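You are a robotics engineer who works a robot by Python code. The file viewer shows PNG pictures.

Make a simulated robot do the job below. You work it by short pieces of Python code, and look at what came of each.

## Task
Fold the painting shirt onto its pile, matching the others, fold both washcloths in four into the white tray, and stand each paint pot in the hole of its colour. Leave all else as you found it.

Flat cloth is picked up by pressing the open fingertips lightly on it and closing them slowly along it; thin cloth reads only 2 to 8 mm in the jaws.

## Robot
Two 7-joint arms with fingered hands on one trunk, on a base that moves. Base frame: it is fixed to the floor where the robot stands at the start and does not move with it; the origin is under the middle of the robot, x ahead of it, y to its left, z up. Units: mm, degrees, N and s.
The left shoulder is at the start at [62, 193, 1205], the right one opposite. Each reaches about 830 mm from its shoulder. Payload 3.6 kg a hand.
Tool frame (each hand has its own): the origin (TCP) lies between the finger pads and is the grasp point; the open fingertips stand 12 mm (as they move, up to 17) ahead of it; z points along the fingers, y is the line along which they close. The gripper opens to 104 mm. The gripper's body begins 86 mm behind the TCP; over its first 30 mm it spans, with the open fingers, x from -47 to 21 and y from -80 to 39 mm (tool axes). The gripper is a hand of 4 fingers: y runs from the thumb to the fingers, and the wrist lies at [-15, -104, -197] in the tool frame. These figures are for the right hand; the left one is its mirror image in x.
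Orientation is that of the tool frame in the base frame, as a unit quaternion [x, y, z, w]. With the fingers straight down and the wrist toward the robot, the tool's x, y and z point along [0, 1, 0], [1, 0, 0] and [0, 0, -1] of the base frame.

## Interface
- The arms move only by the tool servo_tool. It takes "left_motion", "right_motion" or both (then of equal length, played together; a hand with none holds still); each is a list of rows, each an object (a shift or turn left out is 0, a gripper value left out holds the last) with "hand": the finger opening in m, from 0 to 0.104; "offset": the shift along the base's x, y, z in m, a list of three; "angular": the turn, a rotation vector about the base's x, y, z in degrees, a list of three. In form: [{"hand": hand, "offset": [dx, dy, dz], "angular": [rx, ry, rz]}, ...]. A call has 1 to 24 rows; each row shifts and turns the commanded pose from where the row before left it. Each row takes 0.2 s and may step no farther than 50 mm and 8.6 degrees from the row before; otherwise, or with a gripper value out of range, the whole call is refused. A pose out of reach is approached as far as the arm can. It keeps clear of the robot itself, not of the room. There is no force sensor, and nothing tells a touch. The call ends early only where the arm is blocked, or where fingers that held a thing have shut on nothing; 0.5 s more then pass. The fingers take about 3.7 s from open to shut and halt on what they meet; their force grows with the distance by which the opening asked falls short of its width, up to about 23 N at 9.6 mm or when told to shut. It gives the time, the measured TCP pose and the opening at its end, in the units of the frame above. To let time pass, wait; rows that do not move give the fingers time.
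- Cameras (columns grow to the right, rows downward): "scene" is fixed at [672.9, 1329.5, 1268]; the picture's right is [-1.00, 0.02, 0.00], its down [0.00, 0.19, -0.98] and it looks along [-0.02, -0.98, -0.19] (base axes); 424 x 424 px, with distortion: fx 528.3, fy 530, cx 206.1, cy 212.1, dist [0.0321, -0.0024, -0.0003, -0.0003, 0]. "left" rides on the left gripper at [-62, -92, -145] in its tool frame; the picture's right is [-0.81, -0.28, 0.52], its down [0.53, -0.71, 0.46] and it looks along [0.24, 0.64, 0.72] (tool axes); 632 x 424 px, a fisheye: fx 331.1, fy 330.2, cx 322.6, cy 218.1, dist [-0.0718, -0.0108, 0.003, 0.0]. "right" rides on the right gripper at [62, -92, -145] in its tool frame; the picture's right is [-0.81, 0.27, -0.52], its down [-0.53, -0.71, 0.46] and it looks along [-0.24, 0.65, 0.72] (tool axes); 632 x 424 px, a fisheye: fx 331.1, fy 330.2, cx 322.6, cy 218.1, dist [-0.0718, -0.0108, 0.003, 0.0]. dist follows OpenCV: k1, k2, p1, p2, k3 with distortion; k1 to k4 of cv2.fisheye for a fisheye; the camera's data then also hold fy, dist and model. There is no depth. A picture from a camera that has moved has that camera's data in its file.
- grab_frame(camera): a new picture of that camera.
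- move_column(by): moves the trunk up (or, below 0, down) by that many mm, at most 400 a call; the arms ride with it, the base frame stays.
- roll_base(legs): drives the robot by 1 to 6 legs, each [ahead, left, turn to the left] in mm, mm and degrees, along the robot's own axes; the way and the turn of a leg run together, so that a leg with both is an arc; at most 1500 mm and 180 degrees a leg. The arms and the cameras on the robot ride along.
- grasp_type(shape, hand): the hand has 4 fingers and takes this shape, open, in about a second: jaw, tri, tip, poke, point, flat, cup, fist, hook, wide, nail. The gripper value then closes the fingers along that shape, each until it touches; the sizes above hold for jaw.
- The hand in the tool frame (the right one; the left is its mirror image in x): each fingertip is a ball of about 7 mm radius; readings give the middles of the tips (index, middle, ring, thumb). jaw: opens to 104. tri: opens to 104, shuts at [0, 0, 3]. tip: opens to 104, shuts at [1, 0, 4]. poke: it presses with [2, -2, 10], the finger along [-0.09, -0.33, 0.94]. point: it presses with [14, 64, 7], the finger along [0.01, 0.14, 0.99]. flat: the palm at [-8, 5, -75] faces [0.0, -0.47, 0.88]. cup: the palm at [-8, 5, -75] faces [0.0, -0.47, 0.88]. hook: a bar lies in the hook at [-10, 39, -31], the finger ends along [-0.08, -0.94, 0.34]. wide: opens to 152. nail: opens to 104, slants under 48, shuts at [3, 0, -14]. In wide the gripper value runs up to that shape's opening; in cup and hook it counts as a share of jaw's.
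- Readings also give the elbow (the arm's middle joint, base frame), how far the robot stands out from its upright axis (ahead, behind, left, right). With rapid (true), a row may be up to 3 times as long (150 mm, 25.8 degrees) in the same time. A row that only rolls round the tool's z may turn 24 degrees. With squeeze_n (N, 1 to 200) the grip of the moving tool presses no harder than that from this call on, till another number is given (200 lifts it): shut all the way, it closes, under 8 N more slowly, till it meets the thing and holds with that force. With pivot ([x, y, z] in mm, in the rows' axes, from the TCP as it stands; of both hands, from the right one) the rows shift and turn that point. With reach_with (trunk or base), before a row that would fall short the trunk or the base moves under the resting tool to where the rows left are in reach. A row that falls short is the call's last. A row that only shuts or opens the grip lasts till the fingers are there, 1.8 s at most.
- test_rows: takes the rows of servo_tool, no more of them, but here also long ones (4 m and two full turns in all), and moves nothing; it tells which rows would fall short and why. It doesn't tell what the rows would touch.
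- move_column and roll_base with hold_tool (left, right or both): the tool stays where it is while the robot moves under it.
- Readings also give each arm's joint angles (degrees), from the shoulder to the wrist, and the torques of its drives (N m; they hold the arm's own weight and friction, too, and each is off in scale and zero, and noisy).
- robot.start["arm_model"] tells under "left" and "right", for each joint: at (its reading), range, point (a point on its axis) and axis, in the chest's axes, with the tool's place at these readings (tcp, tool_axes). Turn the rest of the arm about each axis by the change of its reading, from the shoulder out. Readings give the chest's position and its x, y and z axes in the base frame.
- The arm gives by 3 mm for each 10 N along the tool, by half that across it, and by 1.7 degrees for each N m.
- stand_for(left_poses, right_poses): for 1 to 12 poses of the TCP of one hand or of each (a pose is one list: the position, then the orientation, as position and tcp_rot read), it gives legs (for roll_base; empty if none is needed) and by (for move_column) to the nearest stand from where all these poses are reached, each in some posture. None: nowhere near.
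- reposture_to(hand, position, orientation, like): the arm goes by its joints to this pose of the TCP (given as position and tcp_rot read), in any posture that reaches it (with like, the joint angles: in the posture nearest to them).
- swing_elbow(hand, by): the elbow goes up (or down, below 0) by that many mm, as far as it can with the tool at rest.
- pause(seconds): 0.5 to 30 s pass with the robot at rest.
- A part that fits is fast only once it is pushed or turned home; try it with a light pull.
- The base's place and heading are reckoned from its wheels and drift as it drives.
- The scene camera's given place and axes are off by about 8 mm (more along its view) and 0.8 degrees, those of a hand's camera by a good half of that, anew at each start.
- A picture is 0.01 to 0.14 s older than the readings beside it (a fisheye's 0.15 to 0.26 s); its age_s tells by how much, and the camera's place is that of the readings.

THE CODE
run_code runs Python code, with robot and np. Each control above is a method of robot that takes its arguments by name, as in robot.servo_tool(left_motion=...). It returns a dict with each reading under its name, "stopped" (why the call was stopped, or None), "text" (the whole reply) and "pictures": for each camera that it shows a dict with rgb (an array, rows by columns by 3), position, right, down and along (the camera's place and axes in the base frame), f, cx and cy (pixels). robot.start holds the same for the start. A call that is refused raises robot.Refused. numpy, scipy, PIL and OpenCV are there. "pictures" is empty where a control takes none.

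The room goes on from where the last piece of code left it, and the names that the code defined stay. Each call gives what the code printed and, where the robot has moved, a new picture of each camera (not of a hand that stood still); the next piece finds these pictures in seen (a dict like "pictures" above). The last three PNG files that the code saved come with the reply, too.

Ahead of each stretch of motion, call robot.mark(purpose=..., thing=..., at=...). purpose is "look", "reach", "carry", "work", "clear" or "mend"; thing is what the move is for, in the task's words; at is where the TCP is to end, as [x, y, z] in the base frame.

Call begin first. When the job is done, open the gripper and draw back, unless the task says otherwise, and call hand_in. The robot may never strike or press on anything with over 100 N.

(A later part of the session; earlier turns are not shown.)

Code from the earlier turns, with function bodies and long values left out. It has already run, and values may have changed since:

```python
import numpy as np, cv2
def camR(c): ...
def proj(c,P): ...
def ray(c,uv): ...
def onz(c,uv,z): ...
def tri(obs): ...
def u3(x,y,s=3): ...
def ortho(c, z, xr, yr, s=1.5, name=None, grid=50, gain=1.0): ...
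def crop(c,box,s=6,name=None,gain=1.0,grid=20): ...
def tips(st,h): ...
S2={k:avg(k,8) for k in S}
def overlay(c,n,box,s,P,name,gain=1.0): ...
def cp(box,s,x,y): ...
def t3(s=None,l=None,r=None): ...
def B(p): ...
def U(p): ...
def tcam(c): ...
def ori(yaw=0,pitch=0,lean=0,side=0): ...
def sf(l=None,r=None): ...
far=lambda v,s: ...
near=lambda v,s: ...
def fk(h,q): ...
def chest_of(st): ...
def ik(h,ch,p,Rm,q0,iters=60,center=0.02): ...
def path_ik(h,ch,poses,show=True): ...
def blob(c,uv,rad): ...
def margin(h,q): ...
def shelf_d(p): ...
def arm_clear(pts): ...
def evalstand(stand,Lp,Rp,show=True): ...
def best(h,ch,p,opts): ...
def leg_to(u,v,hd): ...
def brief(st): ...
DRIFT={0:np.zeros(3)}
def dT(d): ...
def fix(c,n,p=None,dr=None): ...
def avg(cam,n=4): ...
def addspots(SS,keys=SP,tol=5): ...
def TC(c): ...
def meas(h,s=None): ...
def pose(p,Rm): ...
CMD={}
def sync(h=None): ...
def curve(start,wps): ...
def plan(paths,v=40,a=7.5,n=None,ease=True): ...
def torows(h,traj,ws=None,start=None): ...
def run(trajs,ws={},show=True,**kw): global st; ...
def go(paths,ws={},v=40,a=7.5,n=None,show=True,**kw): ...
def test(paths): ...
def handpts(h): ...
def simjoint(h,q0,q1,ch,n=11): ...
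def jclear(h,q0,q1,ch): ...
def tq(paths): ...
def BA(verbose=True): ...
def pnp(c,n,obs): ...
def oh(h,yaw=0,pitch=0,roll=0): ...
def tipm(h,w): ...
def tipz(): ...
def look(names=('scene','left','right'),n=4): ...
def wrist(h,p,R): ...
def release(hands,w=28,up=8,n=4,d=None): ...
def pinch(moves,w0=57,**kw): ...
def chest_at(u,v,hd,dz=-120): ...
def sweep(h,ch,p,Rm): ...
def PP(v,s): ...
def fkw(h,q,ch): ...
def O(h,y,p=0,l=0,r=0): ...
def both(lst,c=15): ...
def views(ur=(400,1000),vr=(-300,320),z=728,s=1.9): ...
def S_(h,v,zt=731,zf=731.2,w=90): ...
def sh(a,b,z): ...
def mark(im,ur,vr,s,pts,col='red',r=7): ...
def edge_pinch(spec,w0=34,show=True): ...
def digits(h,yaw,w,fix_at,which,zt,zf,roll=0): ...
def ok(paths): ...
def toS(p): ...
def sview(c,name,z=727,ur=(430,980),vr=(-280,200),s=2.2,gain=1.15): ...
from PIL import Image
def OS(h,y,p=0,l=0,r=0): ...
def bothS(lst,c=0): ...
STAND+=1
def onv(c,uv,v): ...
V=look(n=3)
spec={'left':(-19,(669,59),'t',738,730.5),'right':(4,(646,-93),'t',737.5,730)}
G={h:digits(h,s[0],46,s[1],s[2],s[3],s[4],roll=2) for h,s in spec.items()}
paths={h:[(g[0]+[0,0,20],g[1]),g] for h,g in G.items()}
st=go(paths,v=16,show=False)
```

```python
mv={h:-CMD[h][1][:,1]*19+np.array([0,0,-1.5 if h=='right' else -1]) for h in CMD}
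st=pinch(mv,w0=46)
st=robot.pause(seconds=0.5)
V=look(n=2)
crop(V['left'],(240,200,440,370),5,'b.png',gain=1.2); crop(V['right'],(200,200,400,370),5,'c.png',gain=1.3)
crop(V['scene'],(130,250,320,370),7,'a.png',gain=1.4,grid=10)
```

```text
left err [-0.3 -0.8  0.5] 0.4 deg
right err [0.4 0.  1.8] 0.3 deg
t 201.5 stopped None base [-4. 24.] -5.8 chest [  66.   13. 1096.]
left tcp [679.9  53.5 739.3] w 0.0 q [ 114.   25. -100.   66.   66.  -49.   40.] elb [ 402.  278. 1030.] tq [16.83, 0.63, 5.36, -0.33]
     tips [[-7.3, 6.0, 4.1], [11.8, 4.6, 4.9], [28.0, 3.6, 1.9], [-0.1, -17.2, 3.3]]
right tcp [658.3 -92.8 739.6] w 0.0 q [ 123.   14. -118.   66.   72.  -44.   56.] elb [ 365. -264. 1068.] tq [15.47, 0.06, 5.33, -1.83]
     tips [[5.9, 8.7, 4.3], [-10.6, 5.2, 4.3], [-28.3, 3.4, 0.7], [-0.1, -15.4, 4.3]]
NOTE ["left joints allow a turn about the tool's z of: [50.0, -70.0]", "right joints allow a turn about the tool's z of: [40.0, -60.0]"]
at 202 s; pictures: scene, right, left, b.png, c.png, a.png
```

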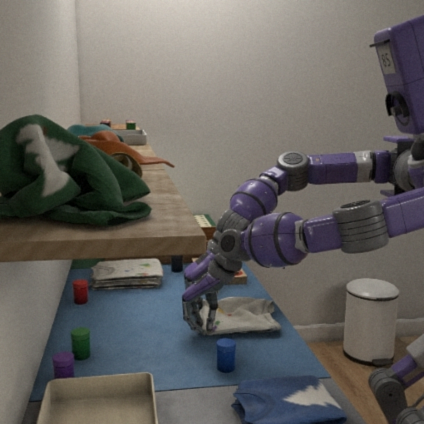

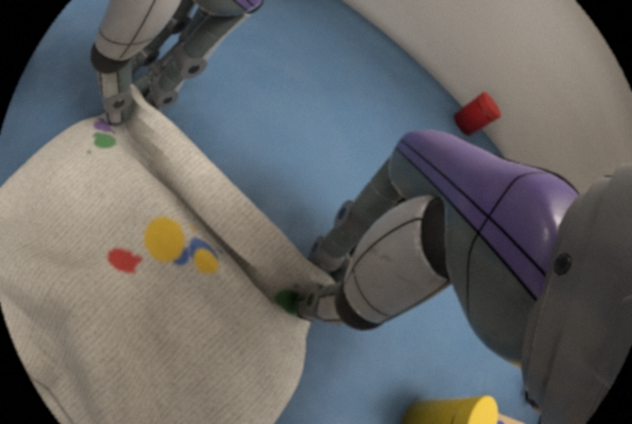

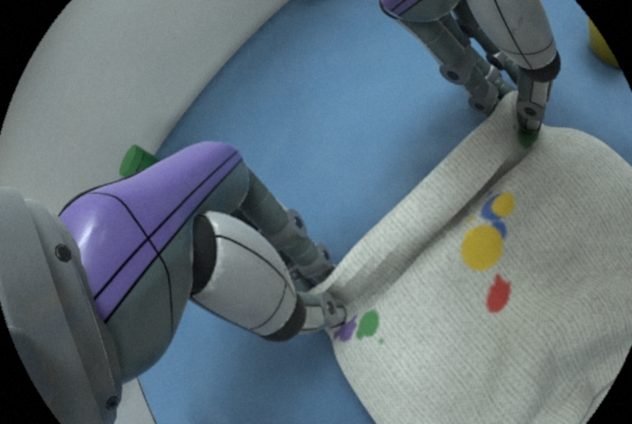

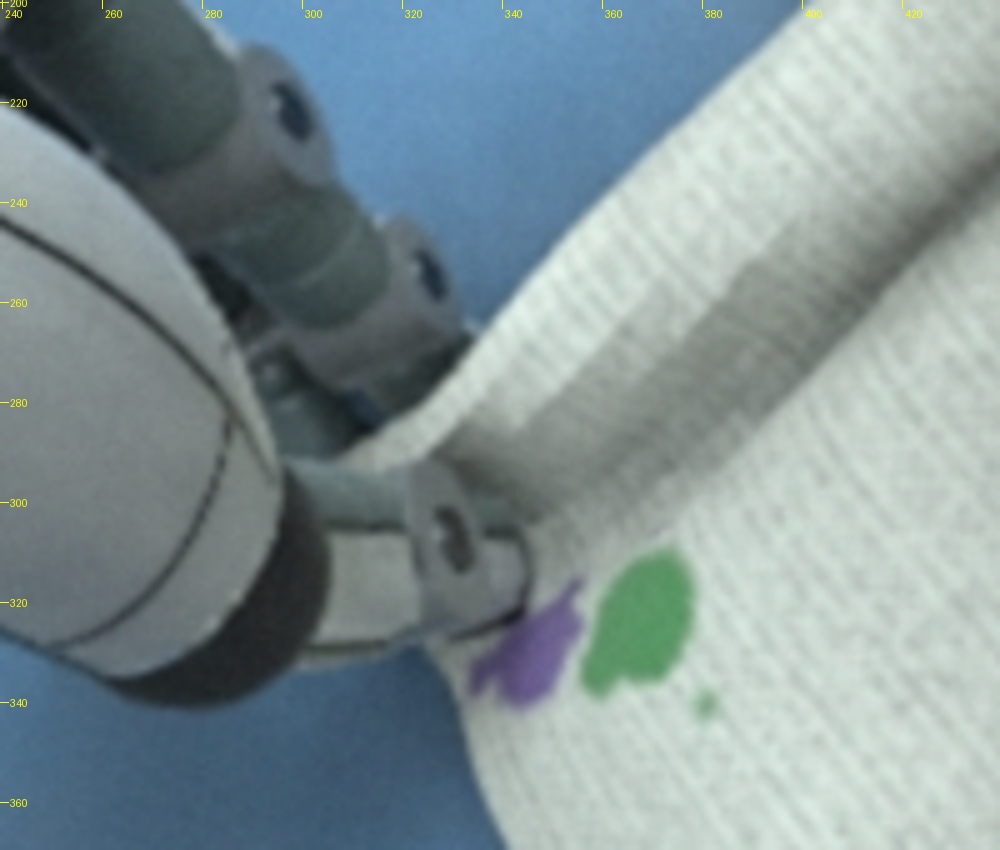

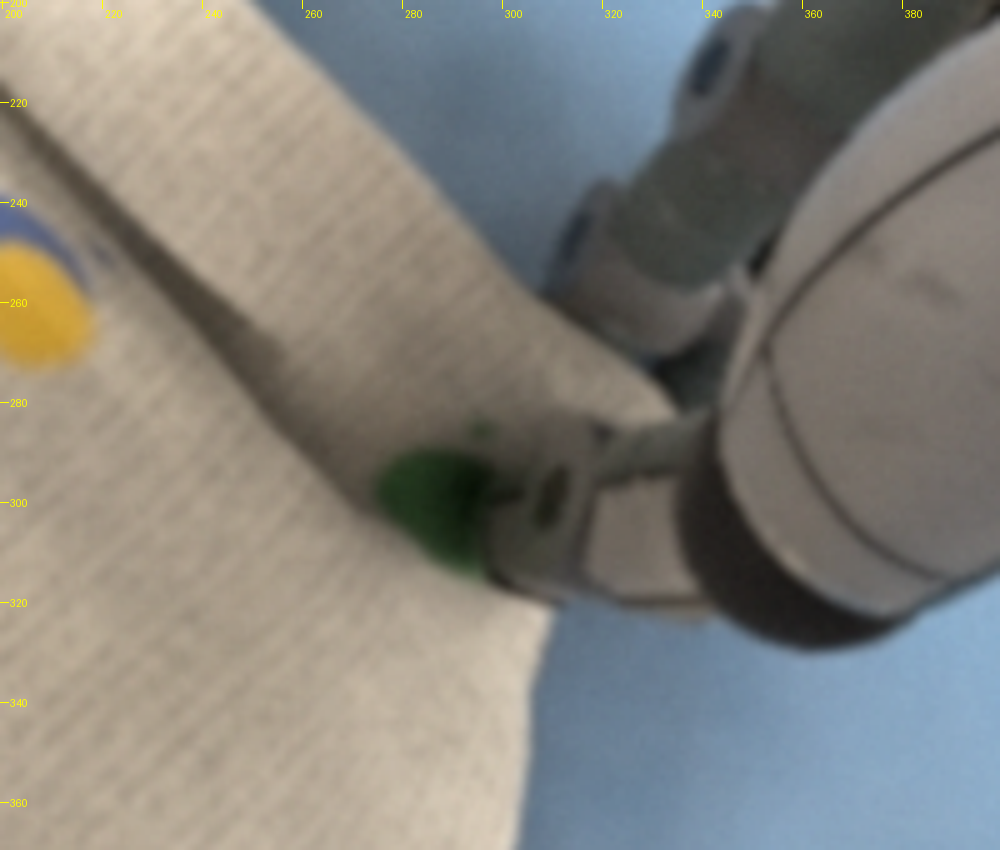

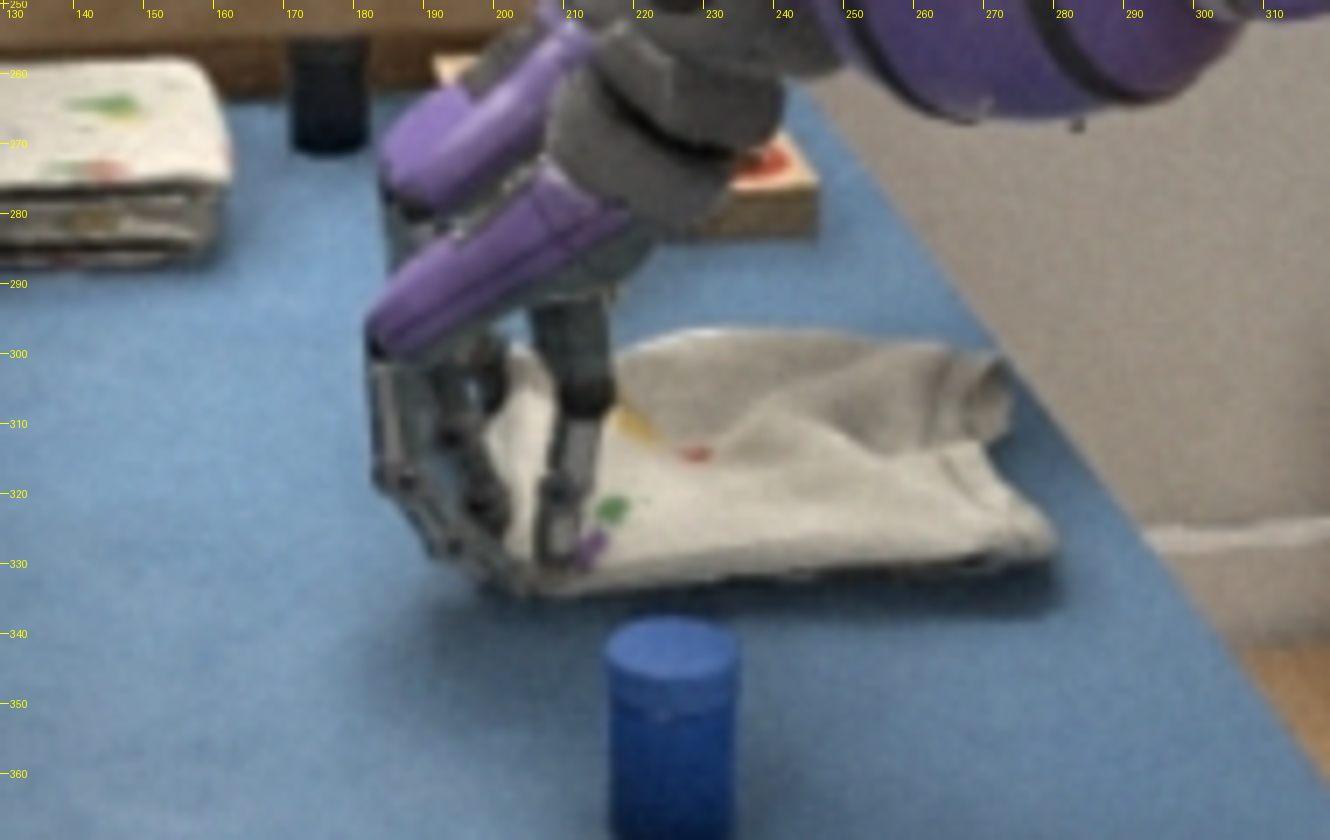

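```python
print(robot.start['text'][:1800])
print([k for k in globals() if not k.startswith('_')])
```

```text
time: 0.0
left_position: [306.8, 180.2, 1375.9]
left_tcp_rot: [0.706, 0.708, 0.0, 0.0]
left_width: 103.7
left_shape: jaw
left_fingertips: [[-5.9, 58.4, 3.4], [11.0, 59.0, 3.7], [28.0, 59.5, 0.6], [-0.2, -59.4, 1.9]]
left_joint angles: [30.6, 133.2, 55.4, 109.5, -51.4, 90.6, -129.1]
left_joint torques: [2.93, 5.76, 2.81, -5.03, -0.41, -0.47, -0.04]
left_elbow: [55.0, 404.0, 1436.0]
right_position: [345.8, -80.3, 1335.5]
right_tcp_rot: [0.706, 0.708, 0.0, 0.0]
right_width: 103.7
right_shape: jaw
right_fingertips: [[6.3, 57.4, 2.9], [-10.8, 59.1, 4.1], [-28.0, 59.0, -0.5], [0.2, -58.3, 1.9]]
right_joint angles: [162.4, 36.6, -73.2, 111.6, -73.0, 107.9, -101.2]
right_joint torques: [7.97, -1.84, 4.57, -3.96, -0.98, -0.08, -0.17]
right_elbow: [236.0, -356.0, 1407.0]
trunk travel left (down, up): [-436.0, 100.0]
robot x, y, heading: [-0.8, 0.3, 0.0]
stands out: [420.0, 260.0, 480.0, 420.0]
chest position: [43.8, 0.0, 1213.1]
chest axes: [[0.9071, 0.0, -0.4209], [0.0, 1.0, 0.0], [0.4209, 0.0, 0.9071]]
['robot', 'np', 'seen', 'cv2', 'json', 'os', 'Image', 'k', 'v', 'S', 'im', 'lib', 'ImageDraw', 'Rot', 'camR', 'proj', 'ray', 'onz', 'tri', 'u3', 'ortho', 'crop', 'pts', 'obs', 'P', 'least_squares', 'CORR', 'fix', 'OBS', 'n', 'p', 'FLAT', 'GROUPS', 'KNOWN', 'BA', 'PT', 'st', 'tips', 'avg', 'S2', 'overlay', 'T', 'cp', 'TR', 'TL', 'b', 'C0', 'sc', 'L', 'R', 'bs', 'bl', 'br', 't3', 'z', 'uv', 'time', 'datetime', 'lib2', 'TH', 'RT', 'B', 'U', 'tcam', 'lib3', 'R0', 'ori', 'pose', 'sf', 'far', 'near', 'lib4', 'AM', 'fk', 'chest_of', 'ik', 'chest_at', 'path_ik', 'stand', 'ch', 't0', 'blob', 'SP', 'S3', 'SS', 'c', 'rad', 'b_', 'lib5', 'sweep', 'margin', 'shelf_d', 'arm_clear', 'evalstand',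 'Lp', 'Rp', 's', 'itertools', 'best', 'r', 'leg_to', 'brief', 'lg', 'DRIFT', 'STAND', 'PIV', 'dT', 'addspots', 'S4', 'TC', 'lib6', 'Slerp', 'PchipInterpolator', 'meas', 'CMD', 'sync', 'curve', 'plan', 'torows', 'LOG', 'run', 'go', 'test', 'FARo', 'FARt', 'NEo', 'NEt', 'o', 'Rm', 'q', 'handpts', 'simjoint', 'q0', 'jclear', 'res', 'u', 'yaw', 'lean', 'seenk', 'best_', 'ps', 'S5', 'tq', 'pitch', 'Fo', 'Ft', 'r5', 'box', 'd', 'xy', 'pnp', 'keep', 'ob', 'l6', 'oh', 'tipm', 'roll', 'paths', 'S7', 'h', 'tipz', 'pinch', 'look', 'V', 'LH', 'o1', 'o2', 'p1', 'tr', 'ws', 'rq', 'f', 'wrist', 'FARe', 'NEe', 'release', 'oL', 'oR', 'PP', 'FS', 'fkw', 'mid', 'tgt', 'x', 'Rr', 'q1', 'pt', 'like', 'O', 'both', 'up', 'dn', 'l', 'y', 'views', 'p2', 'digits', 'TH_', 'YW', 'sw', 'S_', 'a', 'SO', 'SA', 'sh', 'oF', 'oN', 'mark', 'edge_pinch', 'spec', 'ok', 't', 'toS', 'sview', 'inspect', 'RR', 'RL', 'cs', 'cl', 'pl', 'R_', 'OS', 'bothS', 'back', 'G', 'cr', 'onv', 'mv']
at 202 s; pictures: none, as the robot has not moved
```

```python
for nm in ['S','S2','S3','SS','S4','S5','S7','r5','l6','L','R','sc']:
    x=globals()[nm]
    if isinstance(x,dict):
        if 'rgb' in x: print(nm,'pic',np.round(x['position']))
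        else: print(nm,{k:(np.round(v['position']).tolist() if isinstance(v,dict) and 'position' in v else type(v)) for k,v in x.items()})
P0=robot.start['pictures']
Image.fromarray(np.vstack([P0['left']['rgb'],P0['right']['rgb']])).resize((948,1272)).save('a.png')
crop(V['scene'],(300,250,424,424),6,'b.png',gain=1.4)
```

```text
S {'scene': [673.0, 1330.0, 1268.0], 'right': [254.0, -18.0, 1481.0], 'left': [215.0, 118.0, 1521.0]}
S2 {'scene': [673.0, 1330.0, 1268.0], 'right': [254.0, -18.0, 1481.0], 'left': [215.0, 118.0, 1521.0]}
S3 {'left': [215.0, 118.0, 1401.0], 'right': [302.0, -19.0, 1340.0]}
SS {'left': [215.0, 118.0, 1401.0], 'right': [302.0, -19.0, 1340.0]}
S4 {'left': [416.0, 129.0, 1401.0], 'right': [467.0, -25.0, 1340.0]}
S5 {'left': [474.0, 145.0, 1234.0]}
S7 {'left': [687.0, 241.0, 867.0], 'right': [392.0, 99.0, 904.0]}
r5 pic [ 467.  -25. 1340.]
l6 pic [ 474.  145. 1234.]
L pic [ 218.  116. 1520.]
R pic [ 253.  -19. 1481.]
sc pic [ 670. 1332. 1270.]
at 202 s; pictures: a.png, b.png
```

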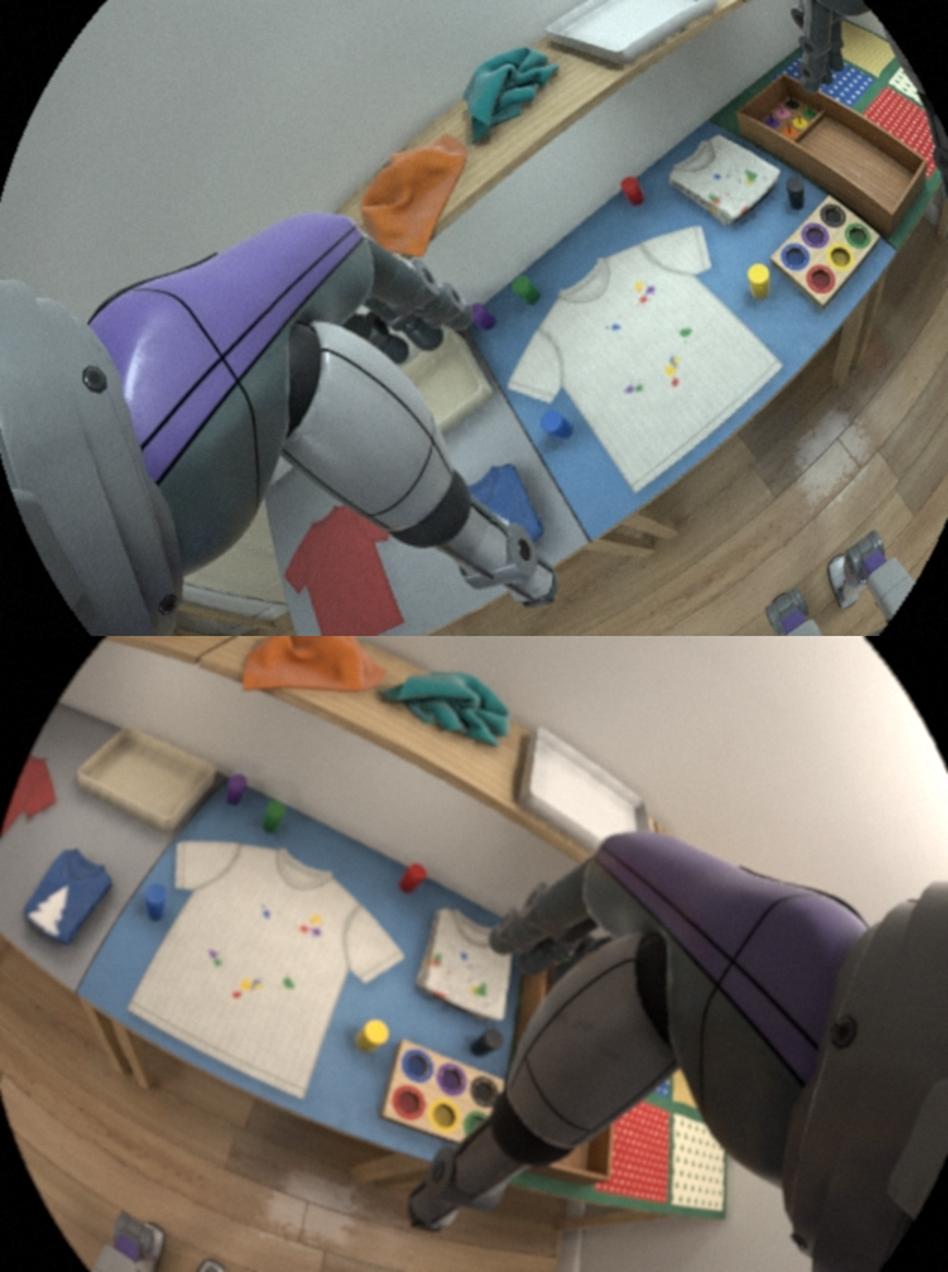

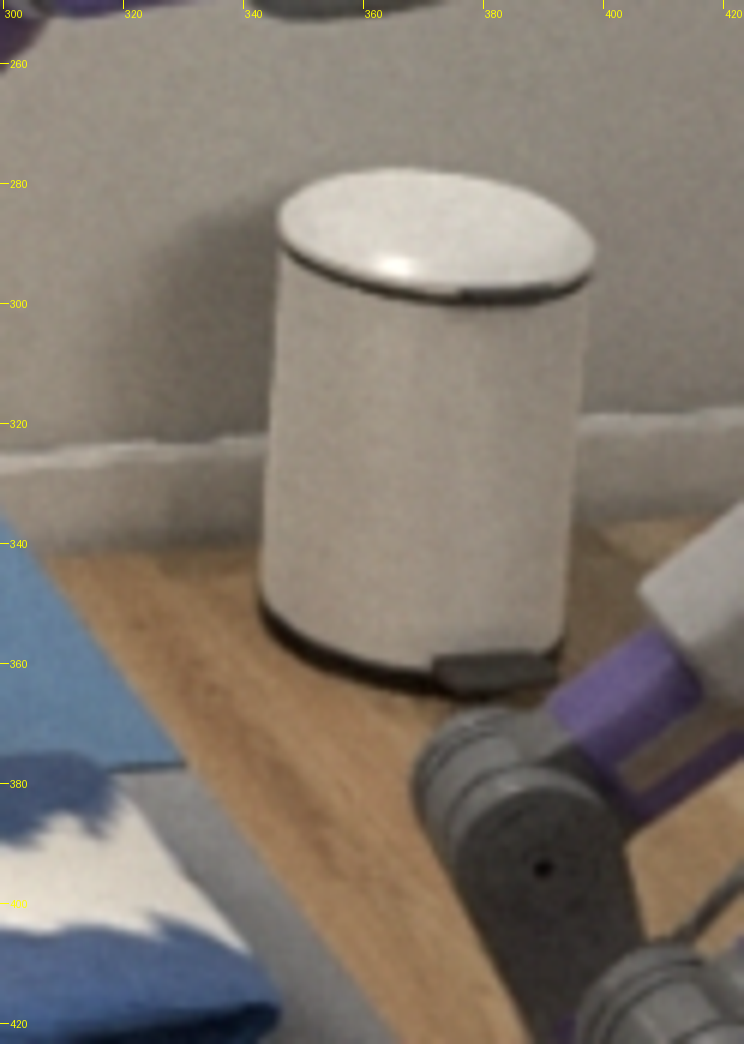

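```python
cs=TC(V['scene'])
print('knee',onv(cs,(368.5,380),-90),onv(cs,(375,392),130))
c0=dict(S2['left']); c0['name']='left'; c0['stand']=0
print('leg foot',onz(TC(c0),(840/1.5,385/1.5),0),'left legs',onz(TC(c0),(672/1.5,533/1.5),0))
def clear_hand(h,p,R): return min(shelf_d(x) for x in np.array(p)+handpts(h)@R.T)
PC=-371
lay=[(830,74,1000,(12,45,0,2)),(975,74,985,(12,48,0,2)),(960,74,950,(12,45,0,2)),(880,74,875,(12,32,0,2)),(800,74,805,(12,22,0,2)),(760,74,778,(12,15,0,2))]
P=both(lay,PC)
print([round(clear_hand('left',*x)) for x in P['left']])
for stand in [(170,-371,0,-120),(200,-300,-5,-120)]:
    print(stand,evalstand(stand,P['left'],P['right']))
```

```text
knee [168.  -90.  480.3] [263.9 130.  579.5]
leg foot [ 488.5 -464.1    0. ] left legs [498.6 246.5   0. ]
[19, 37, 69, 135, 201, 228]
   left (830, -297, 1000) m 30 [ 69.   7. -18. 114.   2. -65.  14.] elb [ 458. -147.  849.] ez 839..1244 shelf 172
   left (975, -297, 985) m 51 [116.  28. -86.  73.   0. -35.  84.] elb [ 542.  -59. 1051.] ez 906..1181 shelf 92
   left (960, -297, 950) m 52 [114.  29. -88.  77.   1. -37.  85.] elb [ 538.  -52. 1040.] ez 887..1174 shelf 118
   left (880, -297, 875) m 51 [ 87.  29. -55.  93.  10. -53.  49.] elb [493. -48. 928.] ez 839..1184 shelf 168
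   left (800, -297, 805) m 39 [ 61.  16. -29. 105.   5. -66.  24.] elb [ 418. -105.  828.] ez 803..1161 shelf 233
   left (760, -297, 778) m 34 [ 56.  14. -28. 110.   5. -74.  21.] elb [ 397. -114.  813.] ez 794..1162 shelf 253
   right (830, -445, 1000) m 30 [ 137.   42. -110.  114.    6.  -59.  100.] elb [ 501. -751. 1132.] ez 838..1244 shelf 172
   right (975, -445, 985) m 51 [116.  28. -86.  73.   0. -35.  84.] elb [ 542. -683. 1051.] ez 906..1181 shelf 92
   right (960, -445, 950) m 52 [114.  29. -88.  77.   1. -37.  85.] elb [ 538. -690. 1040.] ez 887..1174 shelf 118
   right (880, -445, 875) m 51 [112.  36. -92.  93.  11. -48.  80.] elb [ 520. -721. 1032.] ez 839..1184 shelf 169
   right (800, -445, 805) m 39 [ 116.   38. -106.  105.   14.  -55.   89.] elb [ 514. -734. 1043.] ez 803..1161 shelf 233
   right (760, -445, 778) m 34 [ 116.   39. -108.  110.   20.  -58.   88.] elb [ 512. -737. 1042.] ez 794..1162 shelf 253
(170, -371, 0, -120) 29.549626333255887
   left (830, -297, 1000) m 23 [ 66.   3. -22. 121. -10. -72.  18.] elb [ 491. -128.  836.] ez 829..1274 shelf 172
   left (975, -297, 985) m 53 [116.  30. -88.  85.  -1. -49.  87.] elb [ 594.  -10. 1051.] ez 881..1205 shelf 92
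   left (960, -297, 950) m 54 [114.  31. -89.  87.  -1. -51.  87.] elb [ 591.   -6. 1039.] ez 864..1195 shelf 118
   left (880, -297, 875) m 42 [ 74.  20. -41. 102.  -1. -64.  41.] elb [521. -46. 873.] ez 824..1199 shelf 168
   left (800, -297, 805) m 32 [ 57.  13. -32. 112.  -5. -73.  30.] elb [452. -74. 814.] ez 794..1168 shelf 233
   left (760, -297, 778) m 29 [ 51.   7. -28. 115.  -7. -79.  23.] elb [ 419. -100.  795.] ez 787..1169 shelf 253
   right (830, -445, 1000) m 25 [ 145.   47. -119.  119.    2.  -52.  106.] elb [ 471. -727. 1156.] ez 831..1247 shelf 172
   right (975, -445, 985) m 55 [112.  32. -80.  79.   3. -31.  77.] elb [ 529. -666. 1036.] ez 892..1188 shelf 92
   right (960, -445, 950) m 57 [113.  34. -87.  82.   1. -33.  83.] elb [ 524. -673. 1037.] ez 874..1181 shelf 118
   right (880, -445, 875) m 45 [116.  41. -97.  99.  11. -43.  82.] elb [ 502. -703. 1047.] ez 829..1179 shelf 169
   right (800, -445, 805) m 34 [ 119.   44. -111.  110.   12.  -49.   90.] elb [ 492. -716. 1057.] ez 796..1155 shelf 233
   right (760, -445, 778) m 29 [ 119.   45. -113.  115.   18.  -52.   87.] elb [ 489. -720. 1056.] ez 788..1155 shelf 253
(200, -300, -5, -120) 23.034340831497914
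at 202 s; pictures: none, as the robot has not moved
```

```python
robot.mark(purpose='carry',thing='painting shirt',at=B((760,-297,778)).tolist())
print([toS(CMD[h][0]) for h in CMD])
paths={'left':[(sh(188,71,760),OS('left',12,-7,0,2)),(sh(170,70,795),OS('left',12,-5,0,2))],'right':[(sh(183,-76,760),OS('right',11,-7,0,2)),(sh(168,-76,795),OS('right',11,-5,0,2))]}
ok(paths)
st=go(paths,v=22)
```

```text
[array([195.3,  72.9, 738.8]), array([189.2, -75.8, 737.8])]
left err [-0.1  0.2 -0.5] 0.1 deg
right err [ 0.6 -0.4  0.7] 0.3 deg
t 203.6 stopped None base [-4. 24.] -5.8 chest [  67.   13. 1095.]
left tcp [654.6  54.3 794.5] w 0.0 q [ 120.   31. -100.   82.   63.  -56.   48.] elb [ 397.  309. 1062.] tq [17.33, 0.5, 7.25, -0.49]
     tips [[-6.4, 4.7, 4.8], [11.1, 5.0, 4.9], [27.2, 0.3, -0.7], [-0.8, -14.3, 3.8]]
right tcp [637.4 -91.1 795.7] w 0.0 q [ 131.   20. -118.   79.   71.  -48.   62.] elb [ 355. -291. 1109.] tq [15.62, -0.35, 7.3, -2.31]
     tips [[6.1, 5.8, 4.5], [-10.8, 1.5, 4.5], [-28.5, -0.5, 0.3], [0.2, -14.4, 3.7]]
NOTE ["left joints allow a turn about the tool's z of: [70.0, -50.0]", "right joints allow a turn about the tool's z of: [50.0, -70.0]"]
at 204 s; pictures: scene, right, left
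```

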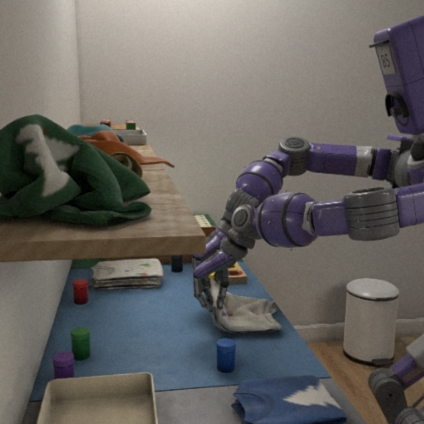

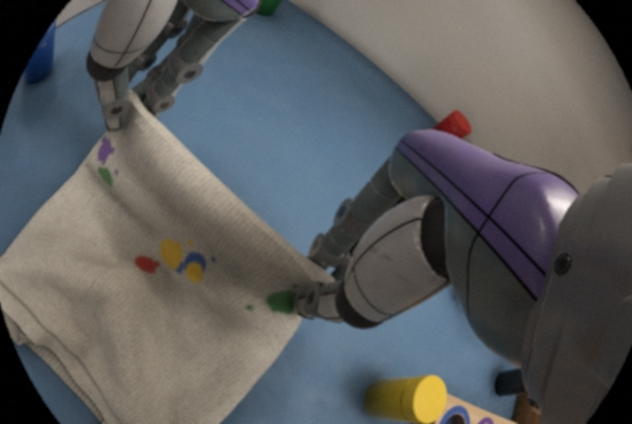

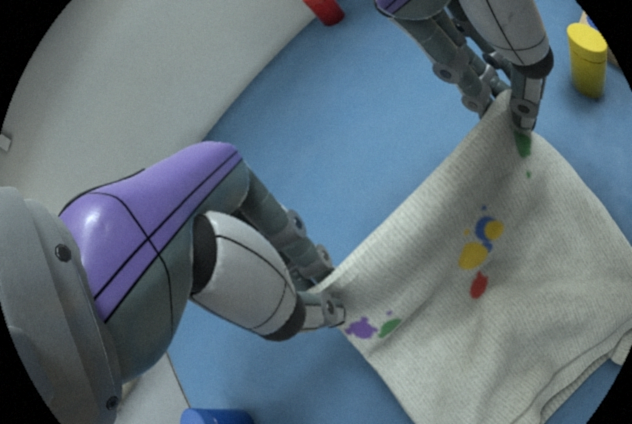

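```python
V=look(n=2)
crop(V['left'],(420,40,600,190),6,'b.png',gain=1.4); crop(V['right'],(50,30,230,180),6,'c.png',gain=1.4)
crop(V['scene'],(170,260,300,350),9,'a.png',gain=1.4,grid=10)
```

```text
at 204 s; pictures: b.png, c.png, a.png
```

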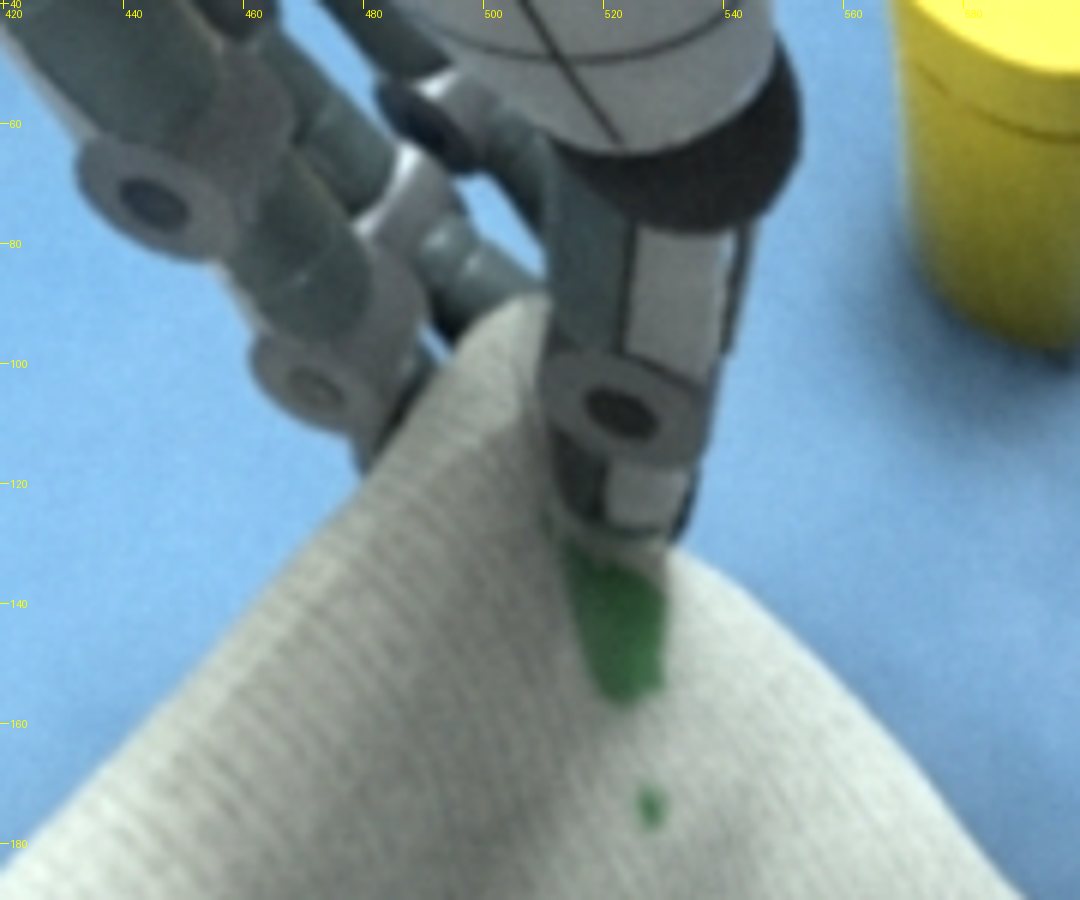

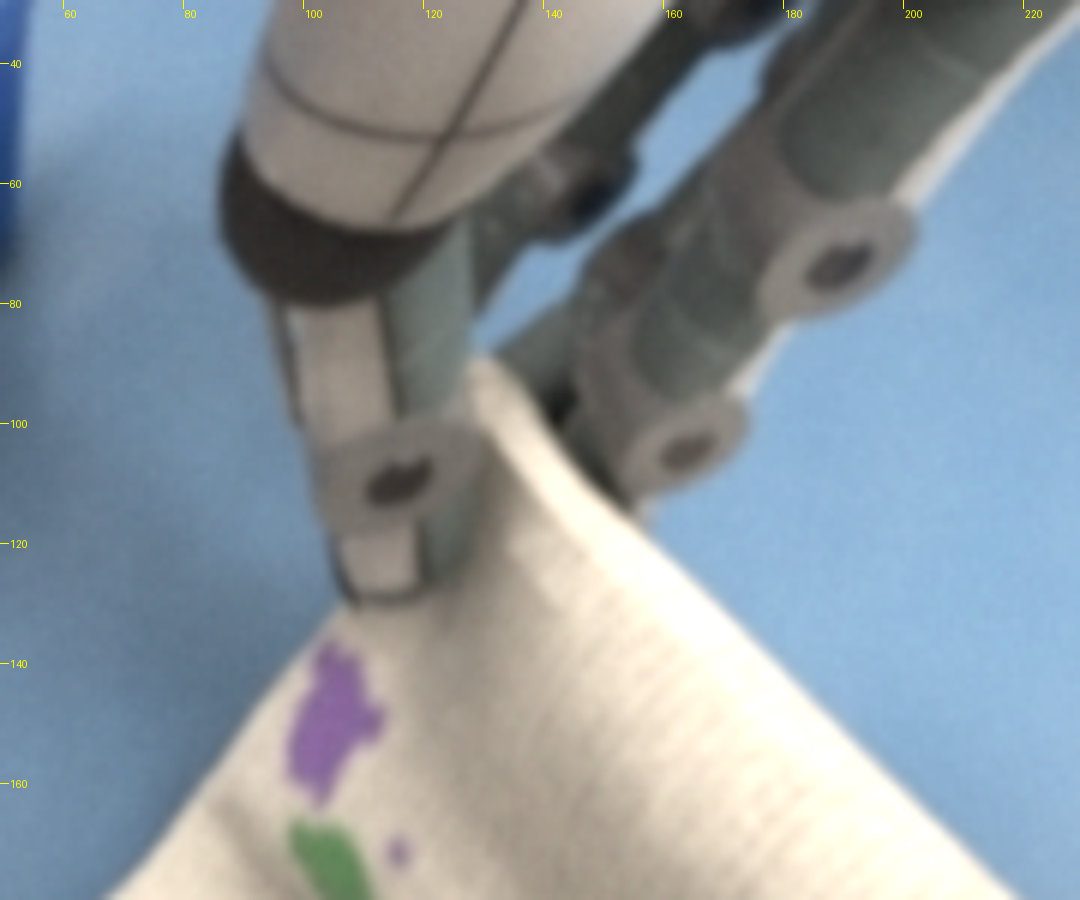

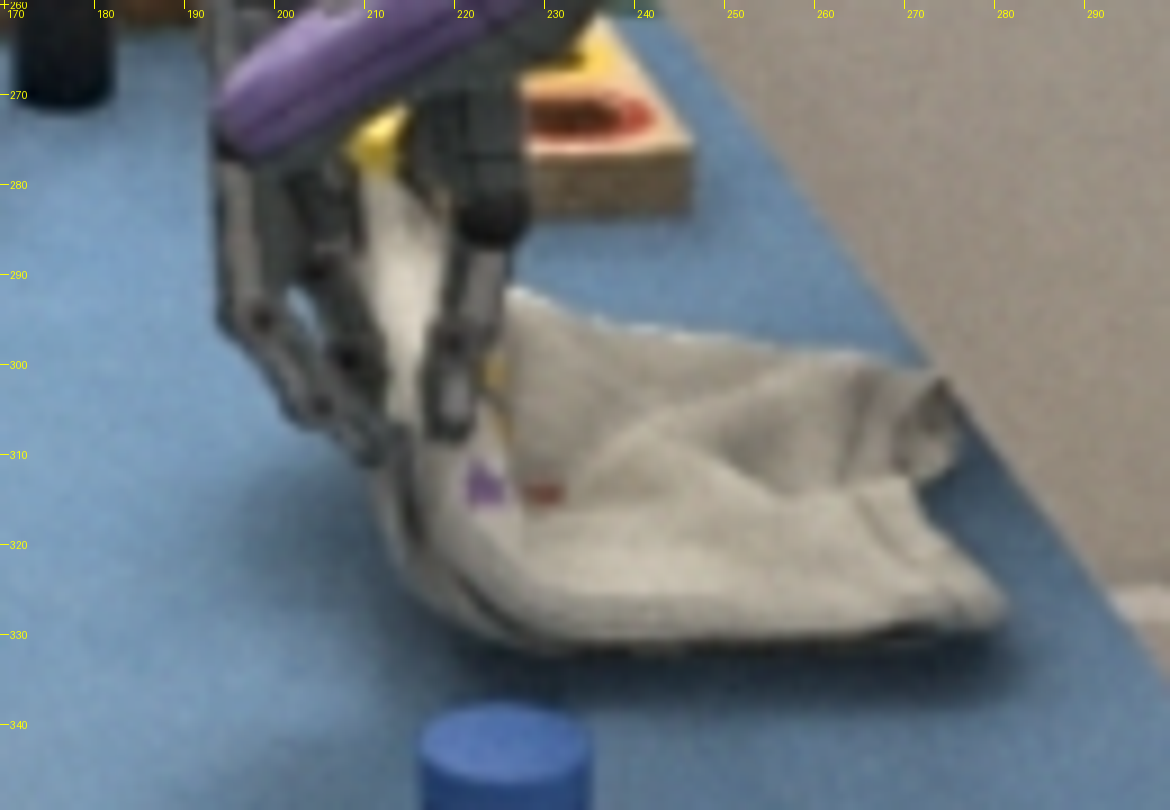

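```python
paths={'left':[(sh(125,70,880),OS('left',12,0,0,2)),(sh(88,68,960),OS('left',12,6,0,2)),(sh(78,66,1022),OS('left',12,10,0,2))],
       'right':[(sh(125,-76,880),OS('right',11,0,0,2)),(sh(88,-78,960),OS('right',11,6,0,2)),(sh(78,-80,1022),OS('right',11,10,0,2))]}
ok(paths)
st=go(paths,v=28)
V=look(n=1)
crop(V['scene'],(150,170,340,360),6,'a.png',gain=1.4,grid=10)
```

```text
left err [-0.2 -0.4 -1. ] 0.4 deg
right err [ 0.5 -0.   1. ] 0.3 deg
t 206.1 stopped None base [-4. 24.] -5.8 chest [  67.   13. 1095.]
left tcp [ 562.7   59.9 1021. ] w 0.0 q [142.  46. -90. 117.  66. -75.  62.] elb [ 348.  383. 1158.] tq [13.76, -1.11, 7.32, -2.02]
     tips [[-6.4, 4.7, 4.8], [11.1, 5.0, 4.9], [27.2, 0.3, -0.7], [-0.8, -14.3, 3.8]]
right tcp [ 547.4  -84.9 1023. ] w 0.0 q [ 152.   36. -102.  114.   68.  -71.   74.] elb [ 285. -363. 1209.] tq [12.68, -1.2, 7.98, -2.93]
     tips [[6.1, 5.8, 4.5], [-11.0, 3.1, 5.7], [-28.5, -0.5, 0.3], [0.2, -14.4, 3.7]]
NOTE ["left joints allow a turn about the tool's z of: [200.0, -150.0]", "right joints allow a turn about the tool's z of: [140.0, -200.0]"]
at 207 s; pictures: scene, right, left, a.png
```

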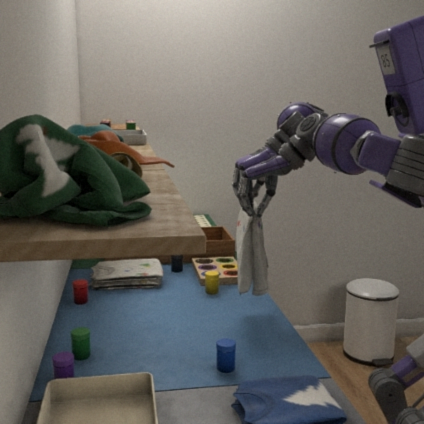

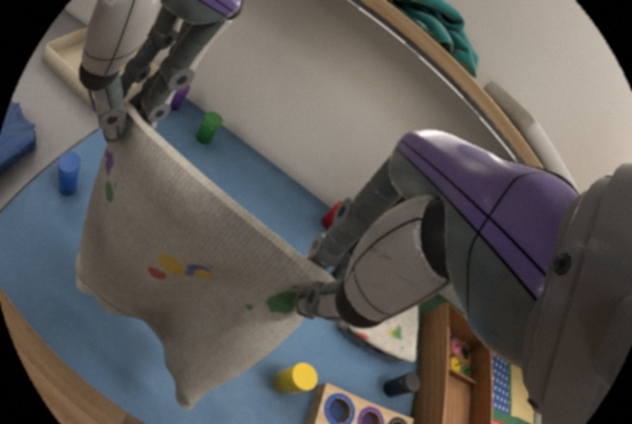

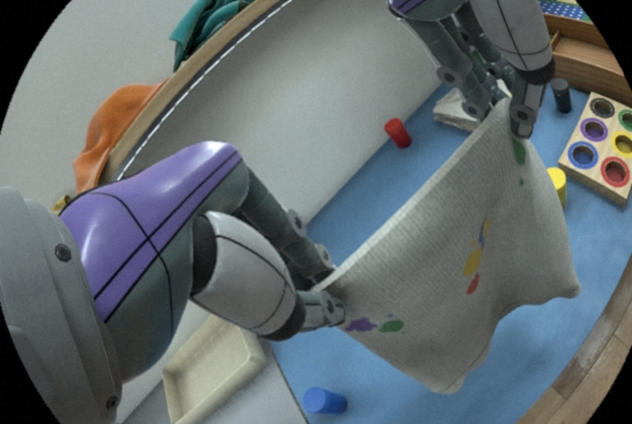

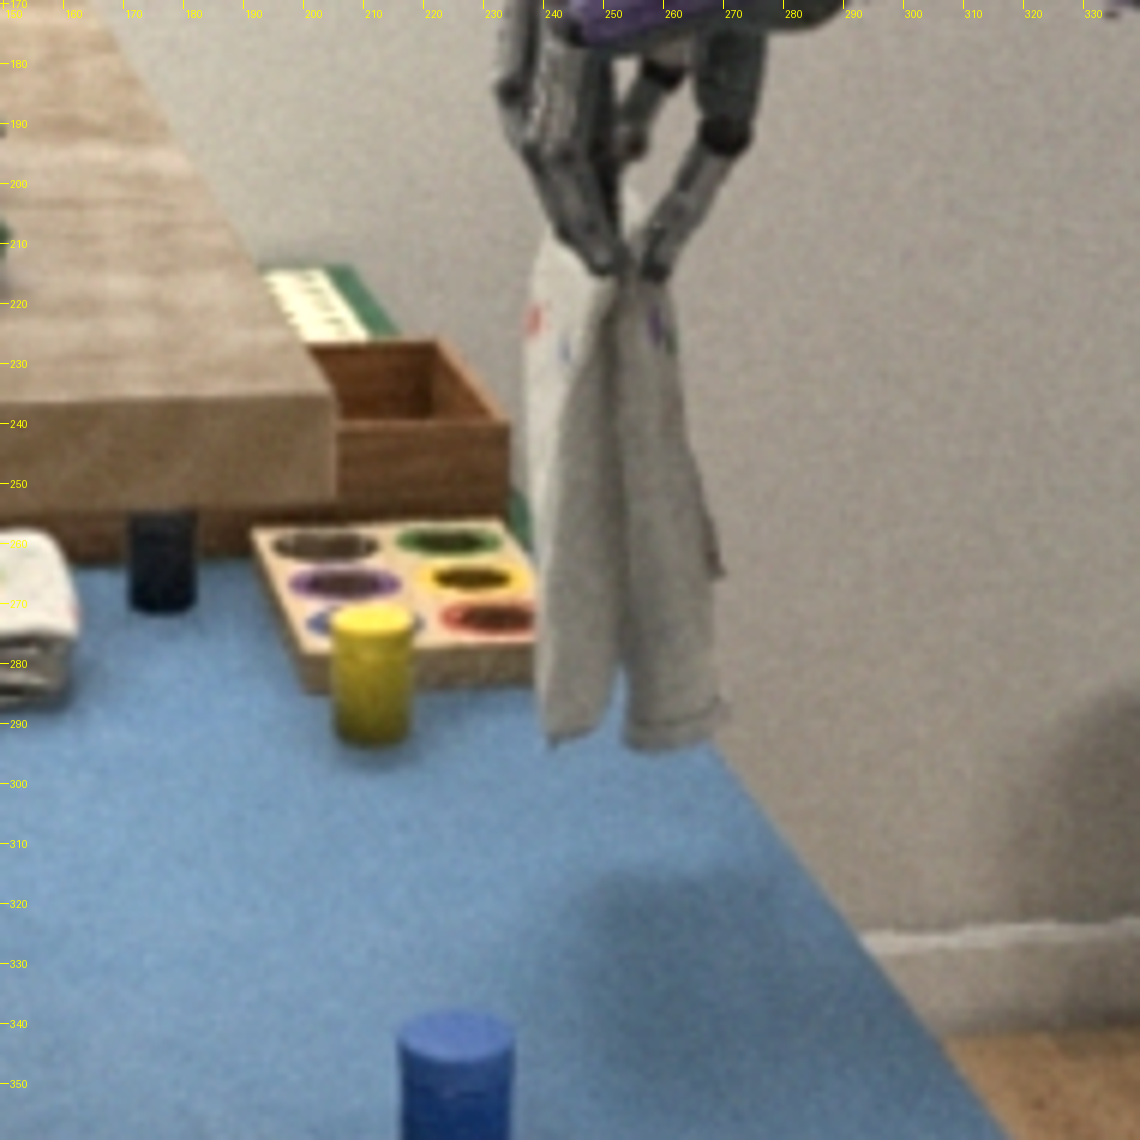

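```python
lg=leg_to(140,-365,-2); print(lg)
st=robot.roll_base(legs=[lg])
STAND+=1; DRIFT[STAND]=DRIFT[STAND-1].copy(); sync()
brief(st)
st=robot.pause(seconds=0.5)
V=look(n=3)
Image.fromarray(V['left']['rgb']).resize((1264,848)).save('b.png'); Image.fromarray(V['right']['rgb']).resize((1264,848)).save('c.png')
crop(V['scene'],(70,150,270,320),6,'a.png',gain=1.4,grid=10)
```

```text
[170.2419705956185, -378.79795225409754, 3.7999999999999994]
t 211.8 stopped None base [ 146. -370.] -1.8 chest [ 211. -371. 1095.]
left tcp [ 702.6 -288.2 1021.8] w 0.0 q [142.  46. -89. 117.  65. -74.  63.] elb [ 464.   19. 1157.] tq [12.77, -0.47, 7.23, -1.54]
     tips [[-6.4, 4.7, 4.8], [11.1, 5.0, 4.9], [27.2, 0.3, -0.7], [-0.8, -14.3, 3.8]]
right tcp [ 697.2 -433.6 1022.5] w 0.0 q [ 152.   36. -102.  115.   67.  -70.   75.] elb [ 455. -731. 1209.] tq [12.58, -1.37, 7.67, -2.69]
     tips [[6.1, 5.8, 4.5], [-11.0, 3.1, 5.7], [-28.5, -0.5, 0.3], [0.2, -14.4, 3.7]]
at 213 s; pictures: scene, right, left, b.png, c.png, a.png
```

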